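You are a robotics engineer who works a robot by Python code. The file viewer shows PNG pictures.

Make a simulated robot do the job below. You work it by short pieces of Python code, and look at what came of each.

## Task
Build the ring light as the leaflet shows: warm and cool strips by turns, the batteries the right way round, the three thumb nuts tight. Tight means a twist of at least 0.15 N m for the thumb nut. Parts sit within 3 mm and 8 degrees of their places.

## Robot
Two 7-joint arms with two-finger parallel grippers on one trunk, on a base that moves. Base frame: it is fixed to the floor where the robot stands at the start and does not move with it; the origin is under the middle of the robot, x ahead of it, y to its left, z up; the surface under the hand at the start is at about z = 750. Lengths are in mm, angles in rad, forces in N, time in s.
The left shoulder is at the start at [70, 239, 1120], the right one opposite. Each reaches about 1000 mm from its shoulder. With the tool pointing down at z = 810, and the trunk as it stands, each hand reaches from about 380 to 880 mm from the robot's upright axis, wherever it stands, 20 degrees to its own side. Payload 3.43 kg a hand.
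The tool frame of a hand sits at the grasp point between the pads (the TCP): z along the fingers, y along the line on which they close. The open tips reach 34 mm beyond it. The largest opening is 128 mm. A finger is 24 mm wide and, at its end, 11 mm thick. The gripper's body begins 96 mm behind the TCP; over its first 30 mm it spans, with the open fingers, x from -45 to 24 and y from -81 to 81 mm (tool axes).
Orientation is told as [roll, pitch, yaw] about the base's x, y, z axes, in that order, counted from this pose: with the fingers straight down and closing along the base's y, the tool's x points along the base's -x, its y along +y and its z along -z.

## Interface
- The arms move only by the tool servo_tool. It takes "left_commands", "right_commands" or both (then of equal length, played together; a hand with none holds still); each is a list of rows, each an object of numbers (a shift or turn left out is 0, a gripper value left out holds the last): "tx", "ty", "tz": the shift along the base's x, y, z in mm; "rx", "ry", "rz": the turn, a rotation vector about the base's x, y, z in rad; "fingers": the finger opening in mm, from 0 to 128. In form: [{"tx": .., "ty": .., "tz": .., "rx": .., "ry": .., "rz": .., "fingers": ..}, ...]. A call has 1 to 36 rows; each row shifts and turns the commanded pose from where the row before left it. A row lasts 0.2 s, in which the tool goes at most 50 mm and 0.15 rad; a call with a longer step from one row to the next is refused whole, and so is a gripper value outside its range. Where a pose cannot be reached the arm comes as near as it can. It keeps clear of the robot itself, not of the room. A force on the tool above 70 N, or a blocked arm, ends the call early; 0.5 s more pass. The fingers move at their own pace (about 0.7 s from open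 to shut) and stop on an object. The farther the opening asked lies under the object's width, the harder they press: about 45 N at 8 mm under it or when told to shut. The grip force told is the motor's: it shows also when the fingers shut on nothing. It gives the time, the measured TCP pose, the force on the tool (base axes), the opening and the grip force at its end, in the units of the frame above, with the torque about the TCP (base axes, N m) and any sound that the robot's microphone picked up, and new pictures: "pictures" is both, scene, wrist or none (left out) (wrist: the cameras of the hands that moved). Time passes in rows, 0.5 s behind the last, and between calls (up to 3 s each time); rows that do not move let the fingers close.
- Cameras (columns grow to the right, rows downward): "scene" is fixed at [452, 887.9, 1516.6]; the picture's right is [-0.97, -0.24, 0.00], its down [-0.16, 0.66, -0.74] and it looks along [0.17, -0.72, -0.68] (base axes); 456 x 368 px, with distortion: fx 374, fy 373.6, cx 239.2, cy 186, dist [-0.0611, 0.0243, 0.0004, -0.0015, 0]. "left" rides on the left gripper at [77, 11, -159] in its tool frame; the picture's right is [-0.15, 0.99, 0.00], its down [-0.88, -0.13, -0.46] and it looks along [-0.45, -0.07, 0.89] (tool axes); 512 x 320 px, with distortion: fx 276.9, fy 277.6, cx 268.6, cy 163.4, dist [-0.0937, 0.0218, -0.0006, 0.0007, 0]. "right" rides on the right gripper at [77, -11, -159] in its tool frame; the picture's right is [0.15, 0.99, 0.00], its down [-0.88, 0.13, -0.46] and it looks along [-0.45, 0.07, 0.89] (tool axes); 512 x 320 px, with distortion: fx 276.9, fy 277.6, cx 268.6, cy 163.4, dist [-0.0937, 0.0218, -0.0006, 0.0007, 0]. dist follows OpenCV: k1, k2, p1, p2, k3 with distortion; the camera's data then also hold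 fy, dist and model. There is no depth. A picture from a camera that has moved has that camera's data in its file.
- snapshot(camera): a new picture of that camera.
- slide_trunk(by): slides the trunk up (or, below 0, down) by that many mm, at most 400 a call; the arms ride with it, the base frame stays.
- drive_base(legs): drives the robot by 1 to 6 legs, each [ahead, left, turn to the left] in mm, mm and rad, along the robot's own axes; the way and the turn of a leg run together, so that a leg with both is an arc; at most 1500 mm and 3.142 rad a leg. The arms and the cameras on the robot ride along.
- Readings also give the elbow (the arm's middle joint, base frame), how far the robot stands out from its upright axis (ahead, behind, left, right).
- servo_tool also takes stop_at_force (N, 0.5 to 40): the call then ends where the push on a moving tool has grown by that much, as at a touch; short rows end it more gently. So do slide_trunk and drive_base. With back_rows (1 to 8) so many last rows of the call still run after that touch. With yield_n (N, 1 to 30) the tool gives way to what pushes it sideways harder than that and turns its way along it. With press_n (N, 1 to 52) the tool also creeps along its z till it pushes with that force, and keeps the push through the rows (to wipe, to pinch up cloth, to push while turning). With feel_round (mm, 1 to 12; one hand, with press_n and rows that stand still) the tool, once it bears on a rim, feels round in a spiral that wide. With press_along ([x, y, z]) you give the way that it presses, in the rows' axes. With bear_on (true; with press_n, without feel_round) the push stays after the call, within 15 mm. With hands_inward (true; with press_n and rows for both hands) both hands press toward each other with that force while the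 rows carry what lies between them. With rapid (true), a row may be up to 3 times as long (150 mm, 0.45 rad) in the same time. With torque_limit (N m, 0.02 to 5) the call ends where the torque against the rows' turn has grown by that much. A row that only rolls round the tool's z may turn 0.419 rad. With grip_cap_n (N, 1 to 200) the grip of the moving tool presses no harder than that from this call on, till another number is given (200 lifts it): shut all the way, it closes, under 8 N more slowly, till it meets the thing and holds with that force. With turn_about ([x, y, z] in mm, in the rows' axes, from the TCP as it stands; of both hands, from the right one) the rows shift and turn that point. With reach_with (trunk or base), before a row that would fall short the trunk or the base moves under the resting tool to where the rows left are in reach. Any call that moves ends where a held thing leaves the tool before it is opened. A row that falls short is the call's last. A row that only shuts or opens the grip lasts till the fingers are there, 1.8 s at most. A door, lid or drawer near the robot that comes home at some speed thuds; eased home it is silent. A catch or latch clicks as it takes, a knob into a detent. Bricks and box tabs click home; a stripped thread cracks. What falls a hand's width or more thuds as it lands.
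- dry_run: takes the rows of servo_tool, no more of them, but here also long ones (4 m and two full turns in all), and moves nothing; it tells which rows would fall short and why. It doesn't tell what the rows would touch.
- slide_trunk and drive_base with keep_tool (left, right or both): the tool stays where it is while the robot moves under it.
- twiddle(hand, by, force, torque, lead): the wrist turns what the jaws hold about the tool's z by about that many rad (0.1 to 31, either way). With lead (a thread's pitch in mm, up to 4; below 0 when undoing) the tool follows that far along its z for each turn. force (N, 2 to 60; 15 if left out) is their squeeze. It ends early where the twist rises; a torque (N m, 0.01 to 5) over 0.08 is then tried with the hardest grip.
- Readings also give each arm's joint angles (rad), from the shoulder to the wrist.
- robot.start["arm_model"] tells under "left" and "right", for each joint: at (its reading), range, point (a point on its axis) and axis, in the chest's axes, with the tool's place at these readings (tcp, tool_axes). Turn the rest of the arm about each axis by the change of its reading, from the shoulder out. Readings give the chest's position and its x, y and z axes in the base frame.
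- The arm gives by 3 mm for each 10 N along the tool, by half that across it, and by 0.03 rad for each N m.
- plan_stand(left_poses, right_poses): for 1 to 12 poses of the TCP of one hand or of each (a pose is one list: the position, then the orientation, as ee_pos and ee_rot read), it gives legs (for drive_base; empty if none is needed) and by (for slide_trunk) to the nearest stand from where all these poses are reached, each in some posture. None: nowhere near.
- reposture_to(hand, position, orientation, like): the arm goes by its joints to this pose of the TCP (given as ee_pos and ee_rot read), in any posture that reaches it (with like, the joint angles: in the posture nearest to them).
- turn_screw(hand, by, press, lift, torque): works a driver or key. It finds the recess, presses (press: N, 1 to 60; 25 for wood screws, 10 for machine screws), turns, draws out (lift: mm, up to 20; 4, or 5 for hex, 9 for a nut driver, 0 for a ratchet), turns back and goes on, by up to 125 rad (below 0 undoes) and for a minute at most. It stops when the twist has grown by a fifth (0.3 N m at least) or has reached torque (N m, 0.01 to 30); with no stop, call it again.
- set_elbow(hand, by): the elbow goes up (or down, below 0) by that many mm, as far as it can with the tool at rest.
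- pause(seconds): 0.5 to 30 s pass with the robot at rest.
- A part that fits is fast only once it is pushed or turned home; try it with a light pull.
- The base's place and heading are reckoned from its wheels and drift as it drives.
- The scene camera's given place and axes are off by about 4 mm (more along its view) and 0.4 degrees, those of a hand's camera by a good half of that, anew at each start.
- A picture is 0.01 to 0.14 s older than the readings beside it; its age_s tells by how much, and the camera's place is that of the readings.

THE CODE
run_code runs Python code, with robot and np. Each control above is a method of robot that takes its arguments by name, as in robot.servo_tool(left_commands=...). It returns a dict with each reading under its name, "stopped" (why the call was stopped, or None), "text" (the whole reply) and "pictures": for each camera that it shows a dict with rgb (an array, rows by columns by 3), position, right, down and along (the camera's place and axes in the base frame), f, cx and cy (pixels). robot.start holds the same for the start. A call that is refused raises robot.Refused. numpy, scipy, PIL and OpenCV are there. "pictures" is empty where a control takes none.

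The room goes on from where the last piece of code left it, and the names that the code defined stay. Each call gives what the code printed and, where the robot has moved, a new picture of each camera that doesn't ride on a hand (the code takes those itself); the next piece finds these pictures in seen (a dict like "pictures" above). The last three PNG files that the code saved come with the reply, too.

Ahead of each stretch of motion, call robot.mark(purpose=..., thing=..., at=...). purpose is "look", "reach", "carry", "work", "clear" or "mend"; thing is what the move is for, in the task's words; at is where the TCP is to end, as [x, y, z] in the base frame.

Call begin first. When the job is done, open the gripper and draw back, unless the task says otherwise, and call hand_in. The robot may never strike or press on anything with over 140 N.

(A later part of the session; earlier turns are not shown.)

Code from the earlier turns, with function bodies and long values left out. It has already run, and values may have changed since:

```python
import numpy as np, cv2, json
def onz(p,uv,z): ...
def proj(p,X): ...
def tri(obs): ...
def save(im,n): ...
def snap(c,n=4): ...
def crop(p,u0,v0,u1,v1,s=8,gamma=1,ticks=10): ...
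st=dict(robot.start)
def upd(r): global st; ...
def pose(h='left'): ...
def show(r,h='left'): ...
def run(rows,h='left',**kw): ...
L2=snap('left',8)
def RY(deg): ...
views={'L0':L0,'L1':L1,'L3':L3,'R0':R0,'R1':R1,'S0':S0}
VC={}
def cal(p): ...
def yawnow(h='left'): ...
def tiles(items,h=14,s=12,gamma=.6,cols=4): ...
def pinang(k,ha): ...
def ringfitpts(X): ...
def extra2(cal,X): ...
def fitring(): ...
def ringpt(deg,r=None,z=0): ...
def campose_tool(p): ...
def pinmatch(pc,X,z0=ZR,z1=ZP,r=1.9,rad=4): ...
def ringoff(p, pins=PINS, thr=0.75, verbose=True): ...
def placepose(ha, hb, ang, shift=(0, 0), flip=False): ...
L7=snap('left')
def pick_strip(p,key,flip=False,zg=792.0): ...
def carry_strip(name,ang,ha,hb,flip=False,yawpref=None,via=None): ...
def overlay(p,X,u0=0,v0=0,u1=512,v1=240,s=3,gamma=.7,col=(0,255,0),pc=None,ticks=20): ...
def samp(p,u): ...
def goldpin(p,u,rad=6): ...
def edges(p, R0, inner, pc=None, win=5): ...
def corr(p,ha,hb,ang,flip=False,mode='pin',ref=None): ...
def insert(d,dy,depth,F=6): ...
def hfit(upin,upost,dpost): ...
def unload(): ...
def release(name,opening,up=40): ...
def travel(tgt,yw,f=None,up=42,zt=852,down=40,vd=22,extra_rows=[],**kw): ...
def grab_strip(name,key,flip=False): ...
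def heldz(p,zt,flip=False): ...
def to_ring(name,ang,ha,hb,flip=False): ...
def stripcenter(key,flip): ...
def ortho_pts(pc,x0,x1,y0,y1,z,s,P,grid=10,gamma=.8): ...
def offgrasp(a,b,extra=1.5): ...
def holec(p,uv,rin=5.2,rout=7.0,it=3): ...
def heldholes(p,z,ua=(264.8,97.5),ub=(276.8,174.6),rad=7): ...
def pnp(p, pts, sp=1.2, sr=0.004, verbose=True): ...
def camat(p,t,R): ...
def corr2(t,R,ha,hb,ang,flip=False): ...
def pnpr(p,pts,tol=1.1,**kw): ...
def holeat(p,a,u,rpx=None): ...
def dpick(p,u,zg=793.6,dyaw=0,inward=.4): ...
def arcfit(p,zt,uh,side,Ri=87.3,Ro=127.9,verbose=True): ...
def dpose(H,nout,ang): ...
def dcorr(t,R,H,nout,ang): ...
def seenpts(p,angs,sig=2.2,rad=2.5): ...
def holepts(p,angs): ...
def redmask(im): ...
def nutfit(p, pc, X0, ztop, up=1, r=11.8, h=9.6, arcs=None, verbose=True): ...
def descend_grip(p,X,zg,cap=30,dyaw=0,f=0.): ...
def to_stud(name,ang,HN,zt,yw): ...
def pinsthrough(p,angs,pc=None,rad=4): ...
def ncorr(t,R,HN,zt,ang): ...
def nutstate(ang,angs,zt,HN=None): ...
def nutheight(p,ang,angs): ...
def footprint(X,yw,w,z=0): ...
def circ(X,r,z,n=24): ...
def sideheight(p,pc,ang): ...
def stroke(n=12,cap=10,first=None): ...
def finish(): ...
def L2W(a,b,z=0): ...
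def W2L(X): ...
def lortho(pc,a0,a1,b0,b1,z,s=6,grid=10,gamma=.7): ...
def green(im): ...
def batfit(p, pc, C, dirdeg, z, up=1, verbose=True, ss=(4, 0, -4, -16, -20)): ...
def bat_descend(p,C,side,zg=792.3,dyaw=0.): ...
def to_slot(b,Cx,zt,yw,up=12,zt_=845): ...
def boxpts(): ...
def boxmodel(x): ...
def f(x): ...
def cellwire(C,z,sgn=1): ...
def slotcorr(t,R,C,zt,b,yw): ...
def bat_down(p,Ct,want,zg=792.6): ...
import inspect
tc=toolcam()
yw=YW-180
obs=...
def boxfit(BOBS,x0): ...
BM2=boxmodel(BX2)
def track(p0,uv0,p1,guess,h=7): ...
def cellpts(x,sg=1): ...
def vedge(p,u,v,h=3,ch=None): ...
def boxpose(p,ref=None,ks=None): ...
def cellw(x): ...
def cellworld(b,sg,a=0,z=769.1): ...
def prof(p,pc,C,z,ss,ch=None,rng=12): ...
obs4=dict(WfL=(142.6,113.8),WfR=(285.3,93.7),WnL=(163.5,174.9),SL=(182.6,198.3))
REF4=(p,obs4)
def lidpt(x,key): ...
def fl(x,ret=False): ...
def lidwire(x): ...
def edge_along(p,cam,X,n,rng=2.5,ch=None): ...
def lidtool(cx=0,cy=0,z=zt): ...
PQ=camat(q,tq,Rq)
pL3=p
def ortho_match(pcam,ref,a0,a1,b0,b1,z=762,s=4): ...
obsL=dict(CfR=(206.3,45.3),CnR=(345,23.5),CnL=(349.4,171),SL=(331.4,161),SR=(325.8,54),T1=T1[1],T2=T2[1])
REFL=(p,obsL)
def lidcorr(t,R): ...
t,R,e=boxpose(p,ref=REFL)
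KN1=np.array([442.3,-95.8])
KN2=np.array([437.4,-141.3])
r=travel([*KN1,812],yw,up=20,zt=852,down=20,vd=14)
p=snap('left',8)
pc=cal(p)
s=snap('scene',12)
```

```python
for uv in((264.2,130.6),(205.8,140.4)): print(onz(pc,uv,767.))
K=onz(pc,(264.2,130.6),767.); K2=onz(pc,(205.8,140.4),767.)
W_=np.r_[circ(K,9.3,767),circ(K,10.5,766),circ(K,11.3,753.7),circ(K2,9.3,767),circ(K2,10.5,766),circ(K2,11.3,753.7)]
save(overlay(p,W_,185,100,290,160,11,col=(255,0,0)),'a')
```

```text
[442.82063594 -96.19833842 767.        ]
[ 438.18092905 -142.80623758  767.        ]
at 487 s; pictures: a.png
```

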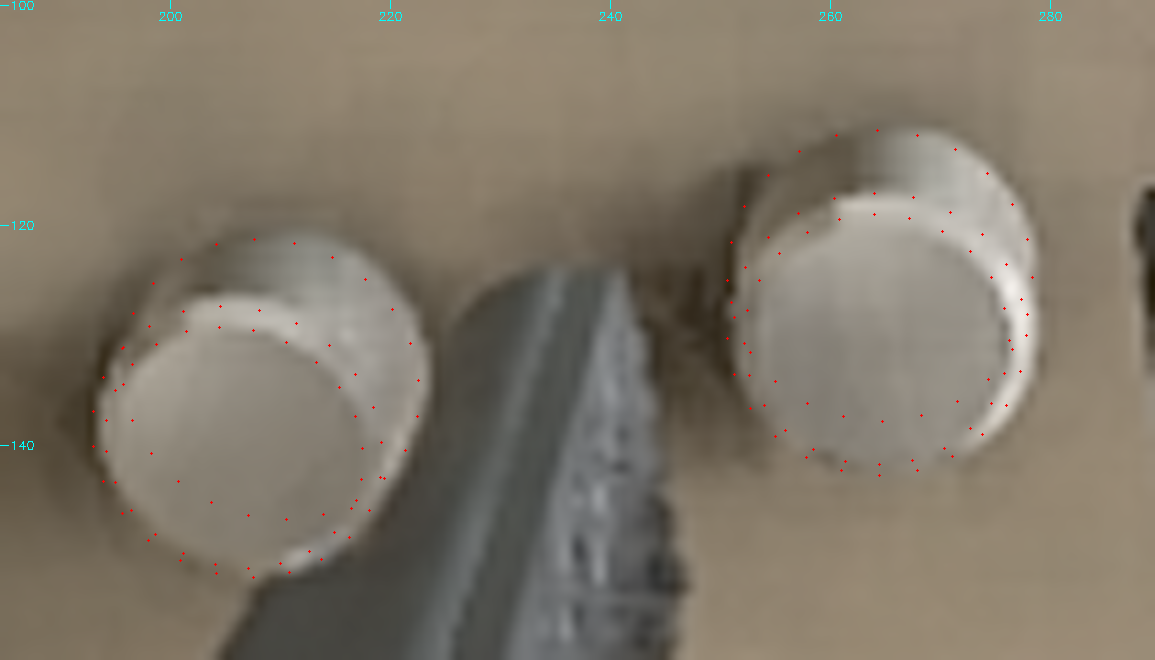

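```python
r=descend_grip(p,[442.8,-95.8],790.,cap=35)
p=snap('left',8); pK1=p; print(campose_tool(p)[0])
zk=(campose_tool(p)[0][2]+pose()[0][2])/2-767; print('top in tool z',zk)
if 18<st['left_grip_width']<24:
    robot.mark(purpose='carry',thing='first knob',at=list(L2W(-221.3,45.7,799)))
    r=run([dict(tz=6.),dict(tz=12.),dict(tz=16.)])
p=snap('left',8); pK2=p
def knobw(c,z): return np.r_[circ(c,9.3,z),circ(c,10.5,z+1),circ(c,11.3,z+13.3)]
save(np.hstack([overlay(q_,knobw([0,0],zk),240,110,295,170,10,pc=tc,col=(255,0,0)) for q_ in(pK1,pK2)]),'a')
```

```text
pick [-0.8  -1.71] -21.6
t 488.8 stop None | pos [441.3, -95.5, 788.1] rot [-0.002, 0.003, -0.123] F [-0.3, -0.1, -0.6] M [0.01, -0.02, 0.0] w 20.3 g 30.1
   >> left joints allow a turn about the tool's z of: [1.745, -4.363]
[442.02255255 -97.39063261 789.54079453]
top in tool z 21.82039726316225
t 489.9 stop None | pos [440.3, -95.7, 824.0] rot [-0.002, 0.003, -0.125] F [0.4, 0.7, 1.1] M [0.01, 0.0, 0.0] w 20.3 g 30.1
   >> left joints allow a turn about the tool's z of: [1.745, -4.189]
at 490 s; pictures: scene, a.png
```

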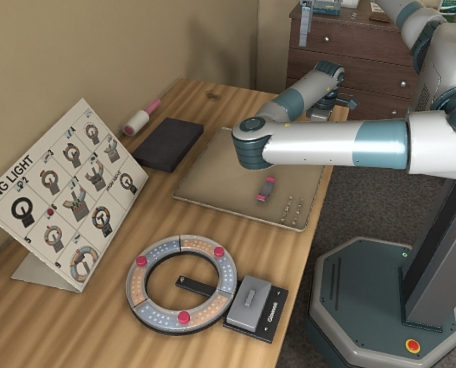

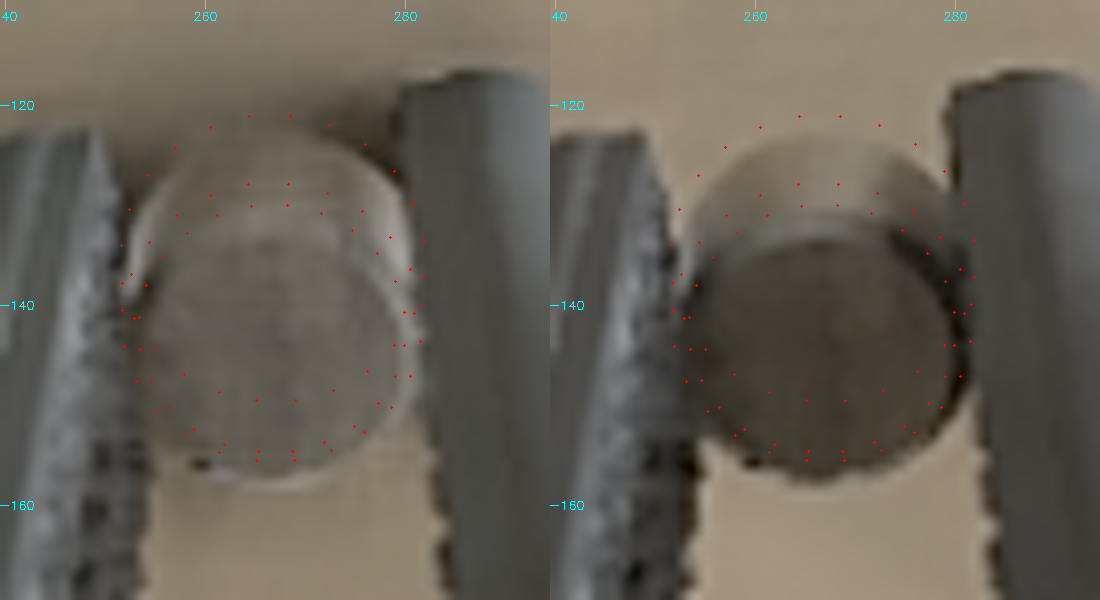

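```python
SA,SB=-221.35,45.7
def to_shaft(b,kx):
    pos=L2W(SA,b)[:2]-(RY(yw)@[kx,0,0])[:2]
    return travel([*pos,811.5],yw,up=8,zt=838,down=14,vd=12)
r=to_shaft(SB,-1.4)
p=snap('left',8); pc=cal(p); pK3=p
save(overlay(p,list(BM2.values()),100,60,340,230,5),'a')
print({k:proj(pc,BM2[k]).round(1) for k in('CnL','CnR','SR','T1','T2')})
```

```text
t 494.7 stop None | pos [484.0, 509.7, 812.7] rot [0.001, 0.0, -0.124] F [0.1, 0.3, 0.2] M [0.01, -0.01, 0.0] w 20.3 g 29.9
   >> left joints allow a turn about the tool's z of: [0.349, -5.585]
{'CnL': array([288.2, 102.6]), 'CnR': array([128. , 127.7]), 'SR': array([153.3, 149.5]), 'T1': array([232.4, 134.2]), 'T2': array([190.1, 140.5])}
at 495 s; pictures: scene, a.png
```

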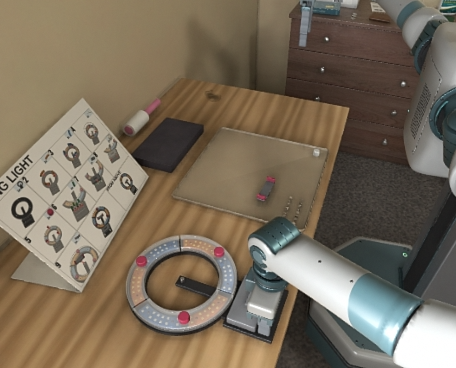

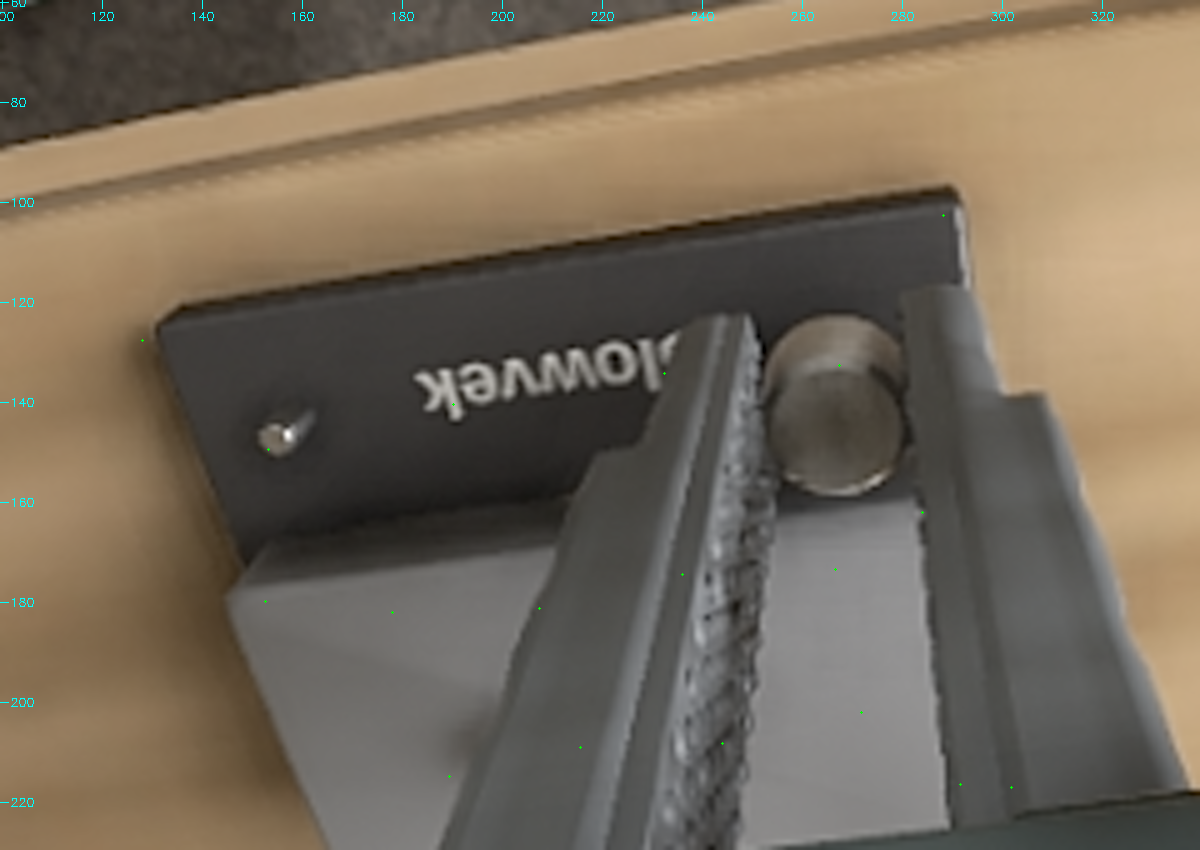

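```python
Ta=ortho_match(pc,PQ,-228,-214,-27,-10); Tb=ortho_match(pc,PQ,-228,-214,-8,10); print(Ta[2:],Tb[2:])
save(np.vstack([tiles([(p,proj(pc,BM2[k])+[2.5,-2.3]) for k in['CnL','CnR','SR']]+[(p,(146,178))],h=10,s=14)]),'a')
save(overlay(p,knobw([-1.6,0],zk),240,110,295,170,14,pc=tc,col=(255,0,0)),'b')
```

```text
(array([-1.79,  2.15]), np.float32(0.03)) (array([-1.79,  2.15]), np.float32(0.03))
at 495 s; pictures: a.png, b.png
```

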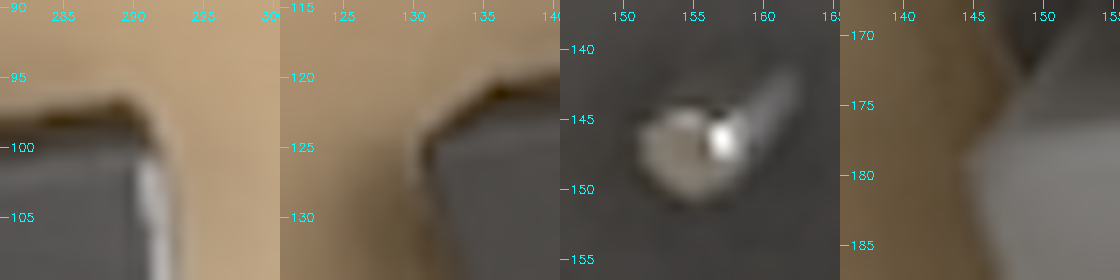

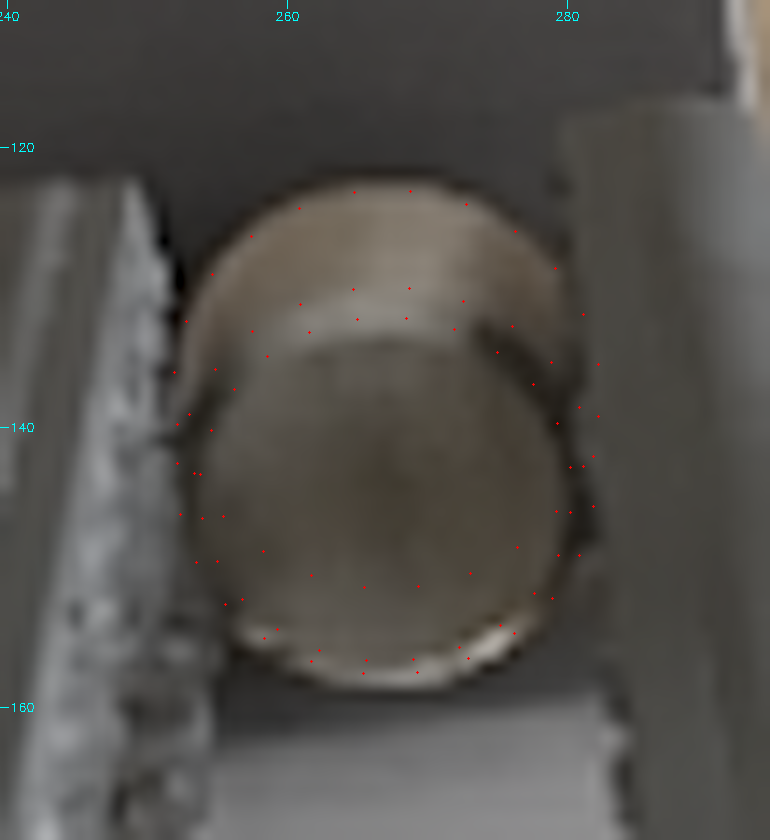

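```python
BM2['Ta']=Ta[0];BM2['Tb']=Tb[0]
obsK=dict(CnL=(291.6,100.6),CnR=(130.4,125.3),SR=(154.8,147.4),Ta=Ta[1],Tb=Tb[1]); REFK=(p,obsK)
t,R,e=pnpr(p,[(BM2[k],np.array(v),.4) for k,v in obsK.items()],tol=2,sp=2.)
# shaft places from all views of them
for k in('SL','SR'):
    ob=[(PQ,obs[k]),(camat(pL3,*pnpr(pL3,[(BM2[n],np.array(v),.4) for n,v in obsL.items()],tol=2)[:2]),obsL[k])]+([(camat(p,t,R),obsK[k])] if k=='SR' else [(camat(REF4[0],*pnpr(REF4[0],[(BM2[n],np.array(v),.4) for n,v in obs4.items()],tol=2)[:2]),obs4[k])])
    X,e_=tri(ob); print(k,W2L(X).round(2),X[2].round(1),e_)
def knobcorr(t,R,kx,b,zb=35.):
    c=t+R@[kx,0,zb]; d=L2W(SA,b)[:2]-c[:2]; print('knob off (a,b)',(W2L(c)-[SA,b]).round(2),'foot z',c[2].round(1)); return d,c[2]
d,zc=knobcorr(t,R,-1.4,SB); print(d)
```

```text
pnp [ 1.23 -2.44 -0.39] [-0.0018  0.0001  0.0023] res [[-0.4, -0.2], [-0.5, -0.1], [0.4, -0.2], [0.2, 0.2], [0.2, 0.3]]
pnp [ 0.75 -0.56 -0.23] [-0.0007 -0.0005  0.0013] res [[-0.2, 0.2], [0.5, 0.4], [0.1, 0.3], [0.1, -0.4], [-0.4, -0.1], [-0.0, -0.1], [-0.2, -0.2]]
pnp [ 0.11 -1.28 -1.21] [-0.0005 -0.      0.0071] res [[0.1, 0.1], [-0.2, -0.4], [0.1, 0.3], [0.2, -0.1]]
SL [-221.05   45.6 ] 771.5 [[0.1, 0.0], [-0.0, -0.1], [-0.0, 0.1]]
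pnp [ 0.75 -0.56 -0.23] [-0.0007 -0.0005  0.0013] res [[-0.2, 0.2], [0.5, 0.4], [0.1, 0.3], [0.1, -0.4], [-0.4, -0.1], [-0.0, -0.1], [-0.2, -0.2]]
SR [-221.51  -45.65] 771.5 [[-0.2, 0.1], [0.0, 0.0], [0.1, -0.1]]
knob off (a,b) [ 3.18 -2.85] foot z 776.0
[-2.79896348  3.21834673]
at 495 s; pictures: none, as the robot has not moved
```

```python
SA=-221.15
r=run([dict(tx=-1.5,ty=1.8,tz=-1.),dict(tx=-1.,ty=1.3,tz=-1.)])
p=snap('left',8); t,R,e=boxpose(p,ref=REFK); d,zc=knobcorr(t,R,-1.4,45.6); print(d)
```

```text
t 495.3 stop None | pos [482.1, 511.4, 810.2] rot [0.001, 0.0, -0.124] F [-0.2, 0.6, 0.5] M [0.02, 0.0, -0.01] w 20.3 g 30.6
   >> left joints allow a turn about the tool's z of: [0.175, -5.585]
pnp [ 0.96 -1.84 -1.26] [-0.0006 -0.0006  0.0018] res [[-0.6, -0.0], [-0.3, -0.1], [0.3, -0.3], [0.2, 0.2], [0.2, 0.3]]
knob off (a,b) [ 0.58 -0.58] foot z 774.2
[-0.50035561  0.64809413]
at 495 s; pictures: scene
```

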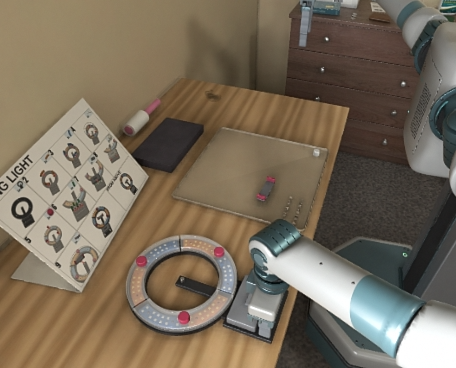

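```python
r=insert(np.array([-.45,.55]),0,774.2-762+2,6)
p=snap('left',8); t,R,e=boxpose(p,ref=REFK); d,zc=knobcorr(t,R,-1.4,45.6); print(d)
save(overlay(p,knobw([-1.6,0],zk),215,85,320,175,9,pc=tc,col=(255,0,0)),'b')
```

```text
t 496.9 stop stopped in row 6 (left hand): the force on the tool changed by as much as was asked; the commanded pose now lies on the row's line, as far along as the tool got | pos [480.5, 511.6, 806.5] rot [0.001, 0.0, -0.124] F [0.2, -0.5, -0.3] M [0.01, -0.01, 0.01] w 20.3 g 30.3
   >> left joints allow a turn about the tool's z of: [0.175, -5.585]
   >> stopped in row 6 (left hand): the force on the tool changed by as much as was asked; the commanded pose now lies on the row's line, as far along as the tool got
pnp [ 2.46 -2.46 -0.77] [-0.0016 -0.0007  0.0028] res [[-0.6, 0.1], [-0.5, 0.1], [0.4, -0.3], [0.3, 0.2], [0.3, 0.2]]
knob off (a,b) [-1.09  0.17] foot z 770.2
[ 1.06159876 -0.2991373 ]
at 497 s; pictures: scene, b.png
```

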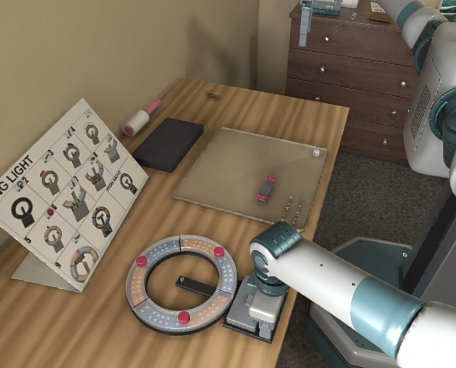

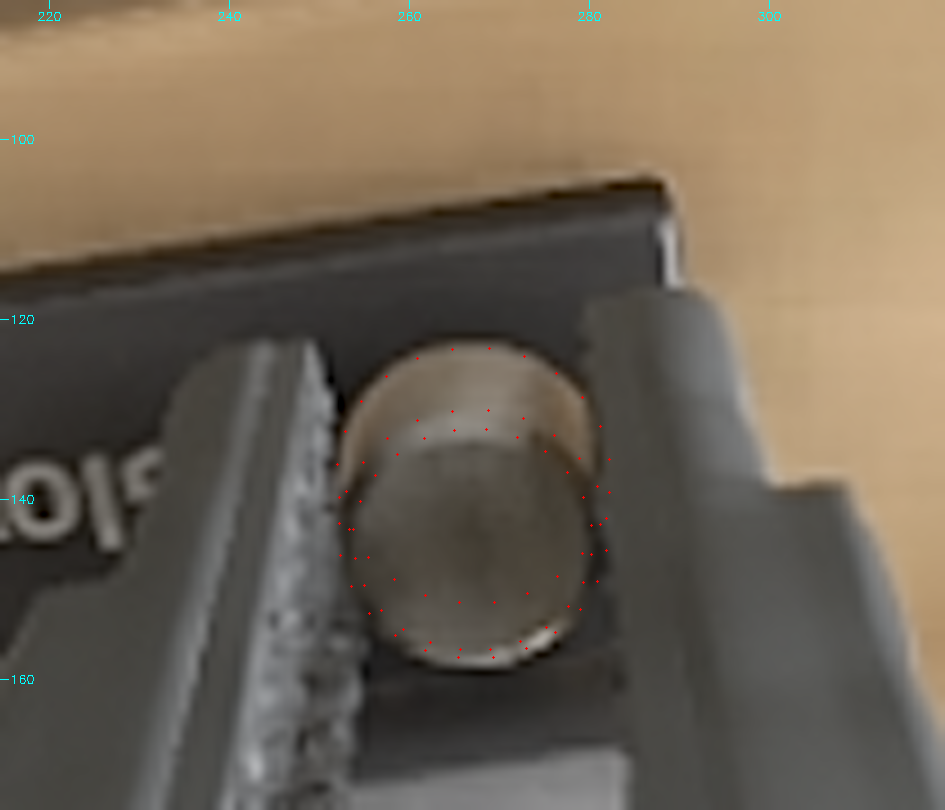

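```python
robot.mark(purpose='work',thing='first knob',at=list(L2W(SA-1.4,45.6,798)))
r=run([dict(tx=1.1,ty=-.3)])
r=run([dict()]*10,press_n=14,feel_round=2.5)
p=snap('left',8); t,R,e=boxpose(p,ref=REFK); d,zc=knobcorr(t,R,-1.4,45.6); print(d)
save(overlay(p,knobw([-1.6,0],zk),215,85,320,175,9,pc=tc,col=(255,0,0)),'b')
```

```text
t 497.5 stop None | pos [482.8, 512.2, 805.2] rot [0.001, 0.0, -0.124] F [0.4, 0.3, -0.5] M [-0.01, 0.0, 0.01] w 20.3 g 29.9
   >> left joints allow a turn about the tool's z of: [0.175, -5.585]
t 506.8 stop stopped in row 10 (left hand): it sank and bears again, or is held from two sides; the commanded pose is now the measured one | pos [480.0, 512.6, 795.4] rot [-0.001, -0.014, -0.107] F [-2.1, -1.3, 2.5] M [-0.04, 0.06, 0.04] w 20.4 g 30.5
   >> left joints allow a turn about the tool's z of: [0.349, -5.585]
   >> the left tool went since the first touch: [-1.1, 0.7, -0.6]
   >> stopped in row 10 (left hand): it sank and bears again, or is held from two sides; the commanded pose is now the measured one
pnp [ 2.93 -1.57 -0.11] [-0.0011 -0.0005  0.0015] res [[-0.4, 0.2], [-0.4, 0.1], [0.4, -0.2], [0.3, 0.1], [0.2, 0.1]]
knob off (a,b) [1.45 0.25] foot z 760.9
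[-1.46889146 -0.06690627]
at 507 s; pictures: scene, b.png
```

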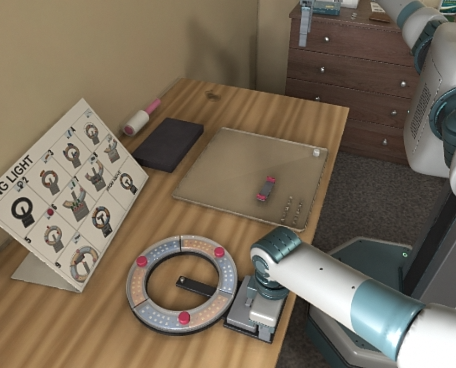

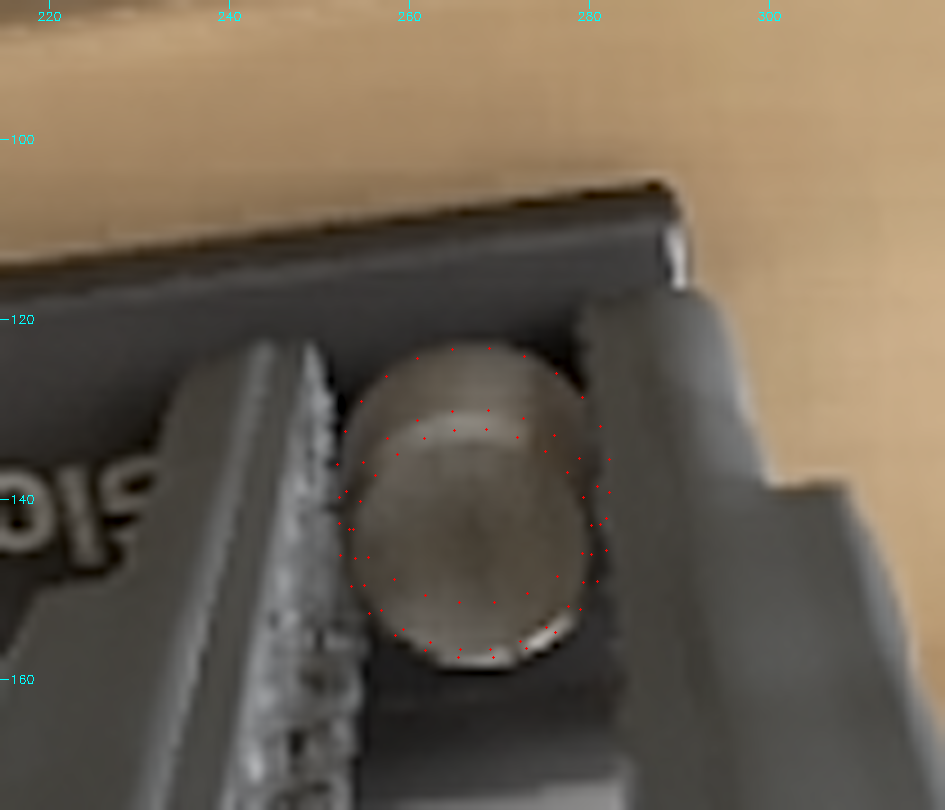

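```python
r=run([dict()]*8,press_n=26)
print(st['left_mean force'])
p=snap('left',8); t,R,e=boxpose(p,ref=REFK); d,zc=knobcorr(t,R,-1.4,45.6); print(d)
save(overlay(p,knobw([-1.6,0],zk),215,85,320,175,9,pc=tc,col=(255,0,0)),'b')
```

```text
t 508.6 stop None | pos [480.1, 512.5, 795.3] rot [0.0, -0.009, -0.111] F [-2.8, 0.1, 26.6] M [-0.02, 0.39, 0.0] w 20.4 g 30.3
   >> left joints allow a turn about the tool's z of: [0.349, -5.585]
[-2.1, 0.76, 21.58]
pnp [ 1.79 -1.09  0.07] [-0.0014  0.0001  0.0003] res [[-0.3, 0.2], [-0.6, 0.1], [0.4, -0.4], [0.3, 0.1], [0.2, 0.2]]
knob off (a,b) [1.43 0.21] foot z 760.7
[-1.44504786 -0.02974872]
at 509 s; pictures: scene, b.png
```

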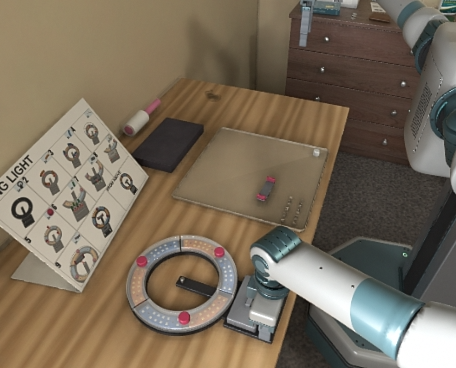

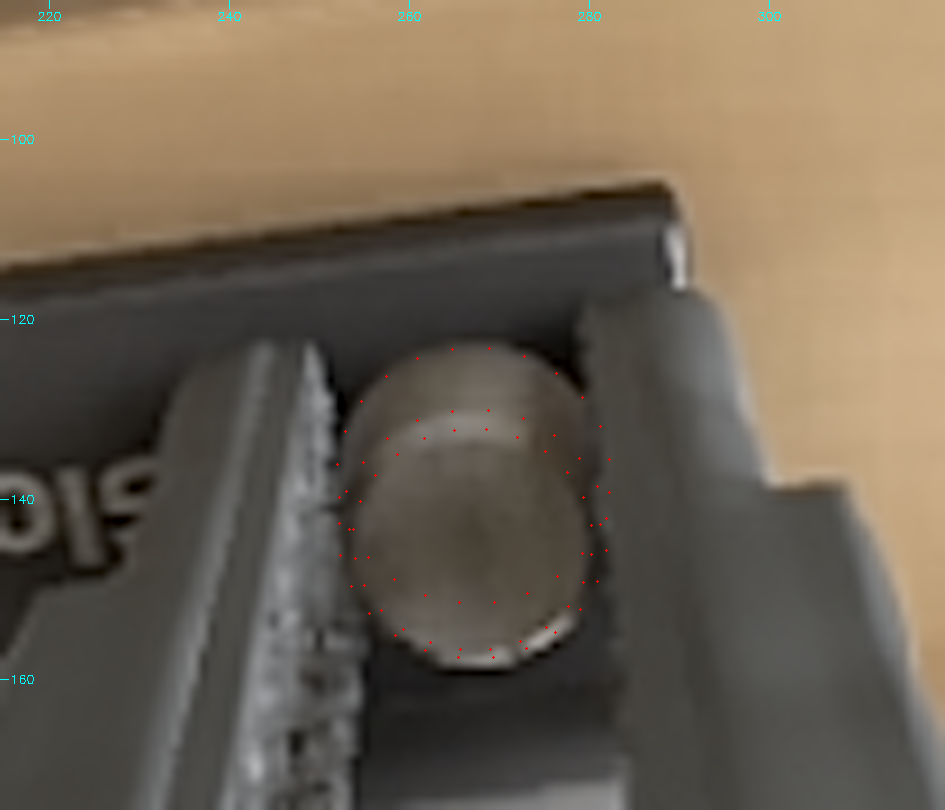

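```python
u=unload(); print(u)
robot.mark(purpose='mend',thing='first knob',at=list(pose()[0]+[0,0,4]))
r=run([dict(tz=u*.7,tx=-.3),dict(fingers=26.,tz=u*.3)])
p=snap('left',8); t,R,e=boxpose(p,ref=REFK); d,zc=knobcorr(t,R,-1.4,45.6)
save(overlay(p,knobw([-1.6,0],zk),215,85,320,175,9,pc=tc,col=(255,0,0)),'b')
```

```text
10.34
t 509.4 stop None | pos [482.5, 512.5, 796.1] rot [0.0, -0.016, -0.109] F [0.5, 0.1, 2.8] M [0.02, 0.0, 0.05] w 26.4 g 0.1
   >> left joints allow a turn about the tool's z of: [0.349, -5.585]
pnp [ 2.58 -1.55 -1.17] [-0.     -0.0006  0.0005] res [[-0.5, 0.3], [-0.4, 0.1], [0.4, -0.4], [0.3, 0.1], [0.3, 0.1]]
knob off (a,b) [1.4  1.02] foot z 761.3
at 509 s; pictures: scene, b.png
```

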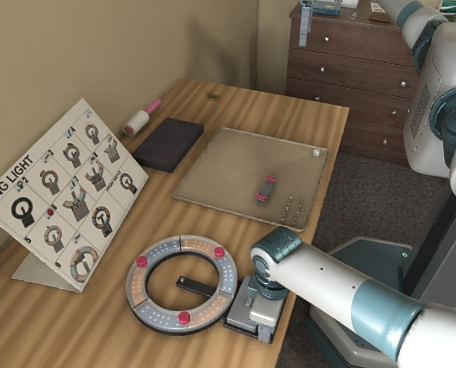

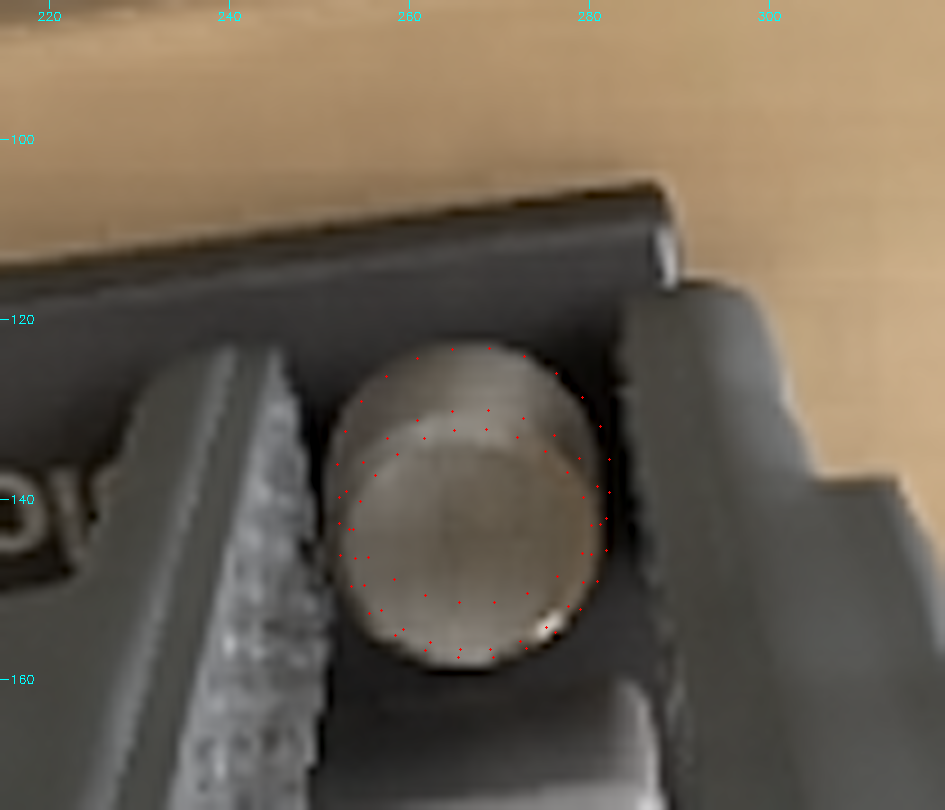

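```python
r=run([dict(tz=4.5,ty=-.7,ry=.012),dict(fingers=0.)],grip_cap_n=35)
p=snap('left',8); t,R,e=boxpose(p,ref=REFK); d,zc=knobcorr(t,R,-1.4,45.6)
r=run([dict()]*9,press_n=20); print(st['left_mean force'])
p=snap('left',8); t,R,e=boxpose(p,ref=REFK); d,zc=knobcorr(t,R,-1.4,45.6)
save(crop(p,215,85,320,175,9,.7),'b')
```

```text
t 510.4 stop None | pos [481.7, 513.5, 800.8] rot [-0.005, -0.007, -0.11] F [-0.1, -0.2, 0.7] M [0.01, -0.03, -0.01] w 20.0 g 30.4
   >> left joints allow a turn about the tool's z of: [0.349, -5.585]
pnp [ 2.33 -1.69 -0.88] [-0.0001 -0.001   0.0014] res [[-0.5, 0.1], [-0.2, -0.0], [0.3, -0.3], [0.2, 0.2], [0.2, 0.2]]
knob off (a,b) [0.95 0.07] foot z 765.2
t 512.4 stop None | pos [481.7, 512.0, 797.2] rot [0.0, -0.009, -0.108] F [-3.0, 2.2, 20.6] M [0.04, 0.06, 0.01] w 20.0 g 30.9
   >> left joints allow a turn about the tool's z of: [0.349, -5.585]
   >> heard: snap
[-2.23, 1.6, 16.76]
pnp [ 1.74 -2.26 -1.42] [-0.0009 -0.0001  0.0022] res [[-0.6, 0.1], [-0.5, 0.1], [0.5, -0.3], [0.3, 0.1], [0.2, 0.1]]
knob off (a,b) [ 0.95 -0.05] foot z 761.3
at 512 s; pictures: scene, b.png
```

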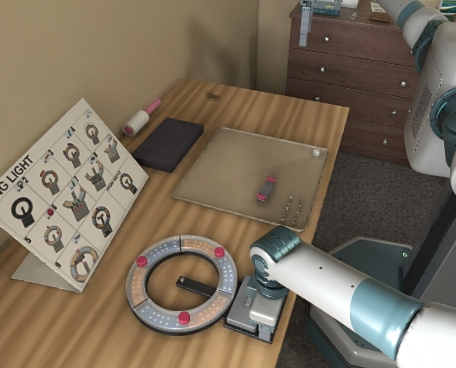

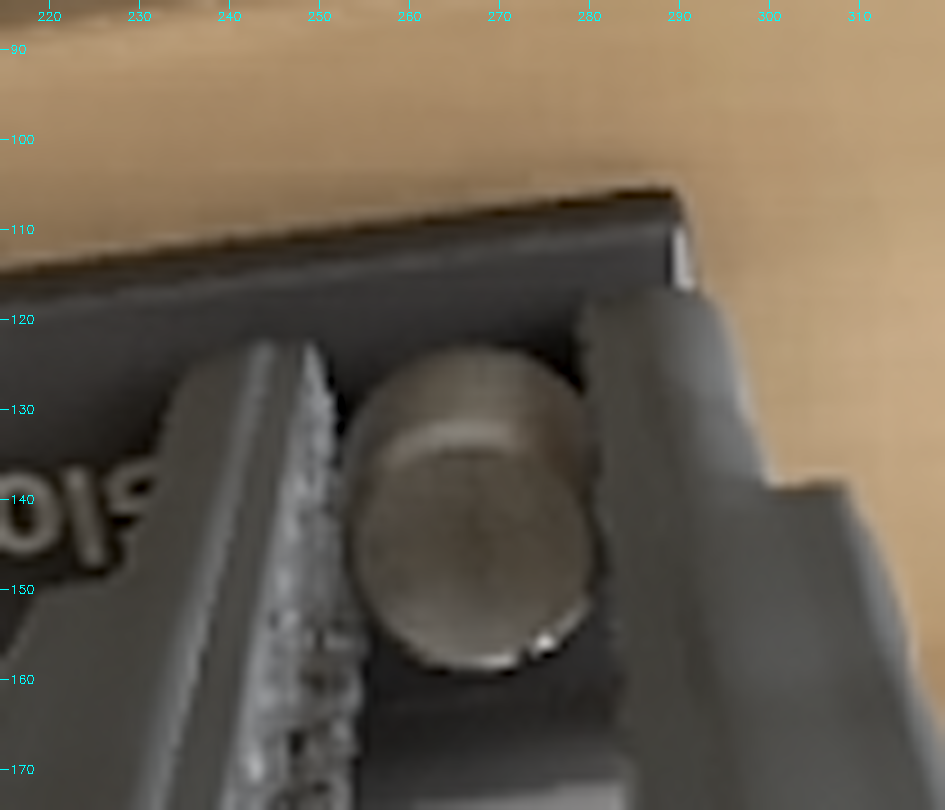

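```python
for k,v in list(views.items()):
    pc_=VC.get(k,v); print(k,np.round(v['position']),np.round(v['along'],2),proj(pc_,[900,560,860]).round())
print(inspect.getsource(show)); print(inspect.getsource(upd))
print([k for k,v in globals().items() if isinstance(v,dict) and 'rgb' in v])
```

```text
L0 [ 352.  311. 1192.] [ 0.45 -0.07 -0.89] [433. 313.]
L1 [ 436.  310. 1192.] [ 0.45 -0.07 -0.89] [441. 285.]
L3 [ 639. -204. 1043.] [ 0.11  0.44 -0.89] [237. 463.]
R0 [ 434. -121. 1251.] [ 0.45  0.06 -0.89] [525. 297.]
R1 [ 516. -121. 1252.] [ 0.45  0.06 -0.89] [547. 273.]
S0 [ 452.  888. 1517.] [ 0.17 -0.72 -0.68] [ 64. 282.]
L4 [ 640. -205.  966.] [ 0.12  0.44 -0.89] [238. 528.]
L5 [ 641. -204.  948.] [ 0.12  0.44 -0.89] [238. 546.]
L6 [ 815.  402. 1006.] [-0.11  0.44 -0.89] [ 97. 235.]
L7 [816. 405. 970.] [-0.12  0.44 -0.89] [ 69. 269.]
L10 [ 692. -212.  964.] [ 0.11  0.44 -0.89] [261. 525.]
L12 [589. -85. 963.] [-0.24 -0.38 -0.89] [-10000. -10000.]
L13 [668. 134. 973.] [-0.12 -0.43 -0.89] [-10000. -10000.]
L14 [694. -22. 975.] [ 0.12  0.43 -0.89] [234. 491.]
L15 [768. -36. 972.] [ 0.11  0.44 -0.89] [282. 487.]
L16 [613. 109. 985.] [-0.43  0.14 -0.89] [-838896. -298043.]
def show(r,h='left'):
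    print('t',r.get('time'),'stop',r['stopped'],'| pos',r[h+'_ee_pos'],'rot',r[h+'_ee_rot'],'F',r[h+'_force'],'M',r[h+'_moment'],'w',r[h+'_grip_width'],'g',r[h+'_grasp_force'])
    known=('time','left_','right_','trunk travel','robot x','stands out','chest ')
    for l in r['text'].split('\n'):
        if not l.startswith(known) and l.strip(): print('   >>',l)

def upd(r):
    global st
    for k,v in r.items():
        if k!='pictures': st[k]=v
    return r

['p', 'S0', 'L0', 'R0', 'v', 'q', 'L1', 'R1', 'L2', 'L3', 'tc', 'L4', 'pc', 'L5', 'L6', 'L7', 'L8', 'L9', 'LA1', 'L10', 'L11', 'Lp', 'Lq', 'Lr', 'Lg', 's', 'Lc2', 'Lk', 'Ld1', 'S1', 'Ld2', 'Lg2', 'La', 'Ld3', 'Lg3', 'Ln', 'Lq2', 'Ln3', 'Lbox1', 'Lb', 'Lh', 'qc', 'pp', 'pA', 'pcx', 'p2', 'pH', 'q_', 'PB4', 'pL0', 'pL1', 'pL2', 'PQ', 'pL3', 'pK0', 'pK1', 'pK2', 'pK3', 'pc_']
at 512 s; pictures: none, as the robot has not moved
```

```python
names=['L0','L1','L2','R0','R1','L6','L7','L8','L9','LA1','L11','Lp','Lq','Lr','Lg','Lc2','Lk','Ld1','Lg2','La','Ld3','Lg3','Ln','Lq2']
T=[]
for n in names:
    im=cv2.resize(np.clip(np.asarray(globals()[n]['rgb']),0,255).astype(np.uint8),(320,200),interpolation=cv2.INTER_AREA).copy(); cv2.putText(im,n,(5,20),0,.7,(0,255,255),2); T.append(im)
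save(np.vstack([np.hstack(T[i:i+4]) for i in range(0,24,4)]),'a')
s=snap('scene',24); save(crop(s,0,90,160,300,6,.9,ticks=0),'b')
```

```text
at 512 s; pictures: a.png, b.png
```

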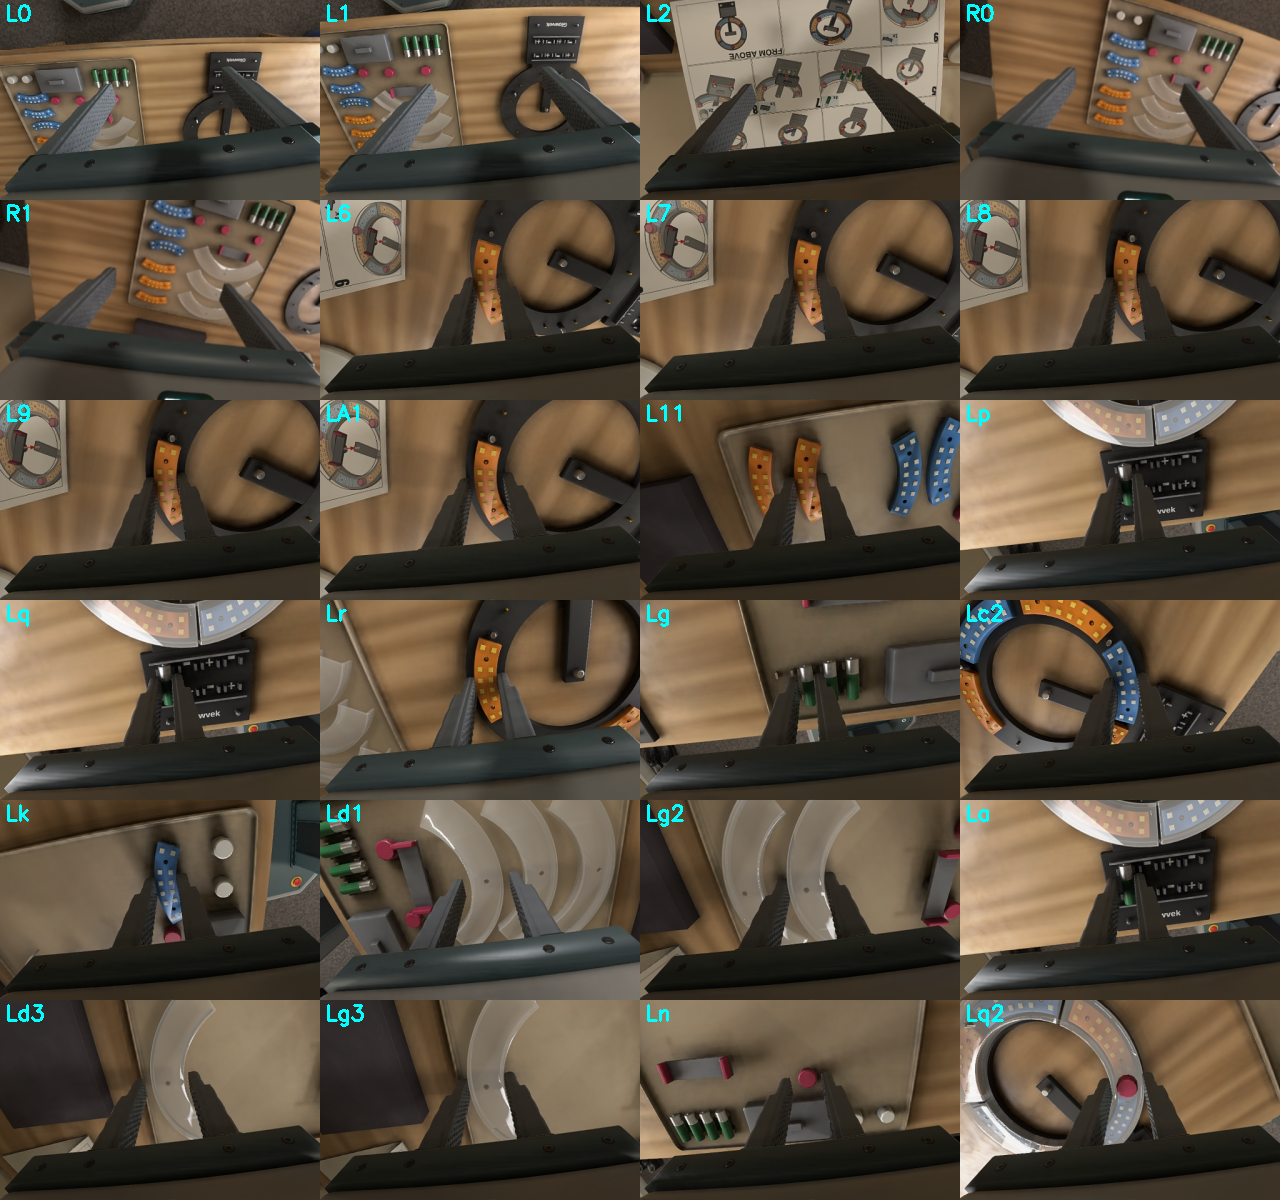

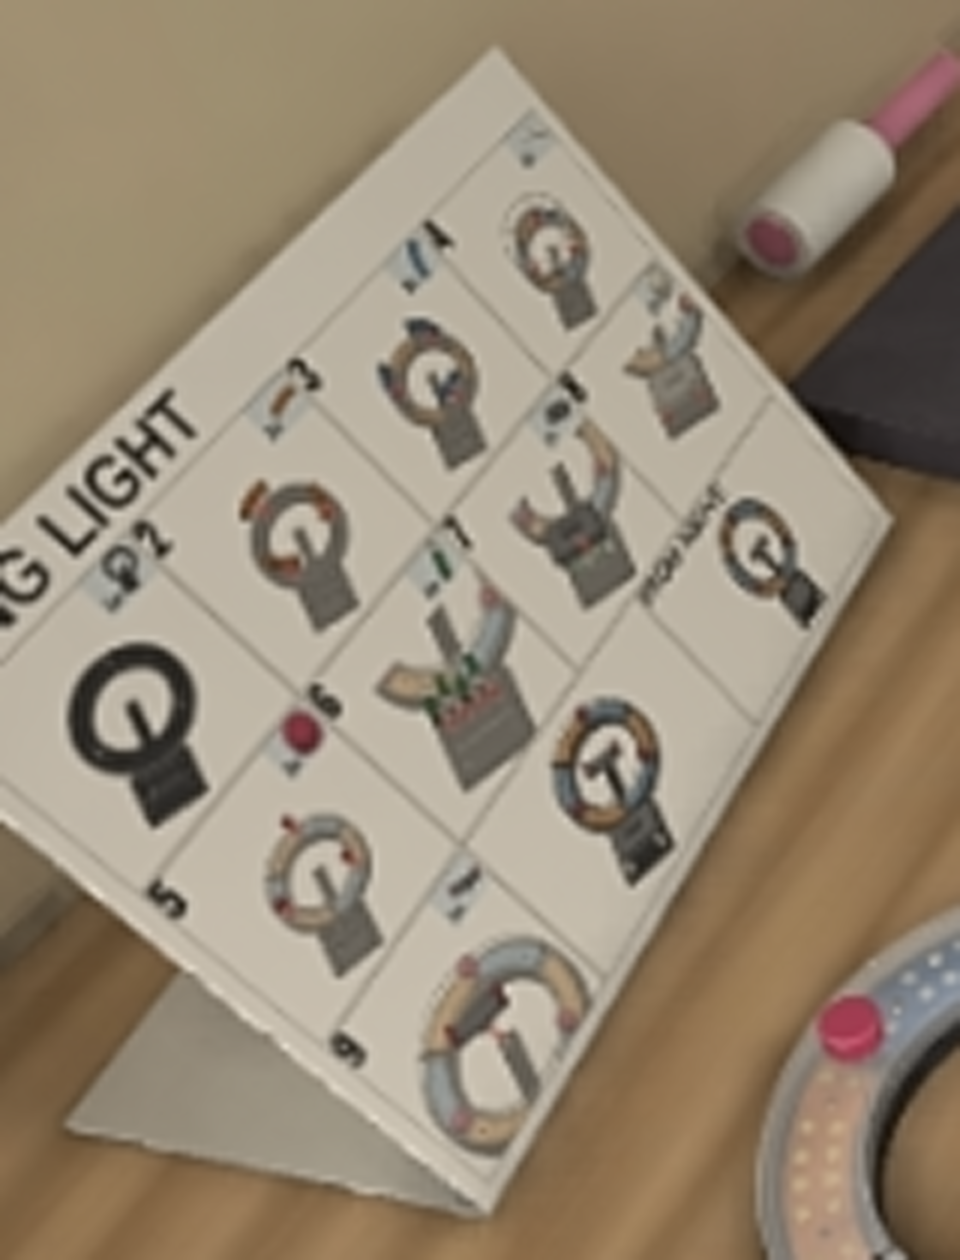

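```python
im=np.asarray(L2['rgb'],np.float32)[0:240,40:490][::-1,::-1]
im=cv2.resize(im,None,fx=3.3,fy=3.3,interpolation=cv2.INTER_CUBIC); save(255*(np.clip(im,0,255)/200)**.9,'a')
im=np.asarray(L2['rgb'],np.float32)[80:190,40:370][::-1,::-1]
im=cv2.resize(im,None,fx=4.6,fy=4.6,interpolation=cv2.INTER_CUBIC); save(255*(np.clip(im,0,255)/190)**.9,'b')
im=np.rot90(np.asarray(L7['rgb'],np.float32)[0:170,0:130],2)
im=cv2.resize(im,None,fx=6,fy=6,interpolation=cv2.INTER_CUBIC); save(255*(np.clip(im,0,255)/190)**.9,'c')
```

```text
at 512 s; pictures: a.png, b.png, c.png
```

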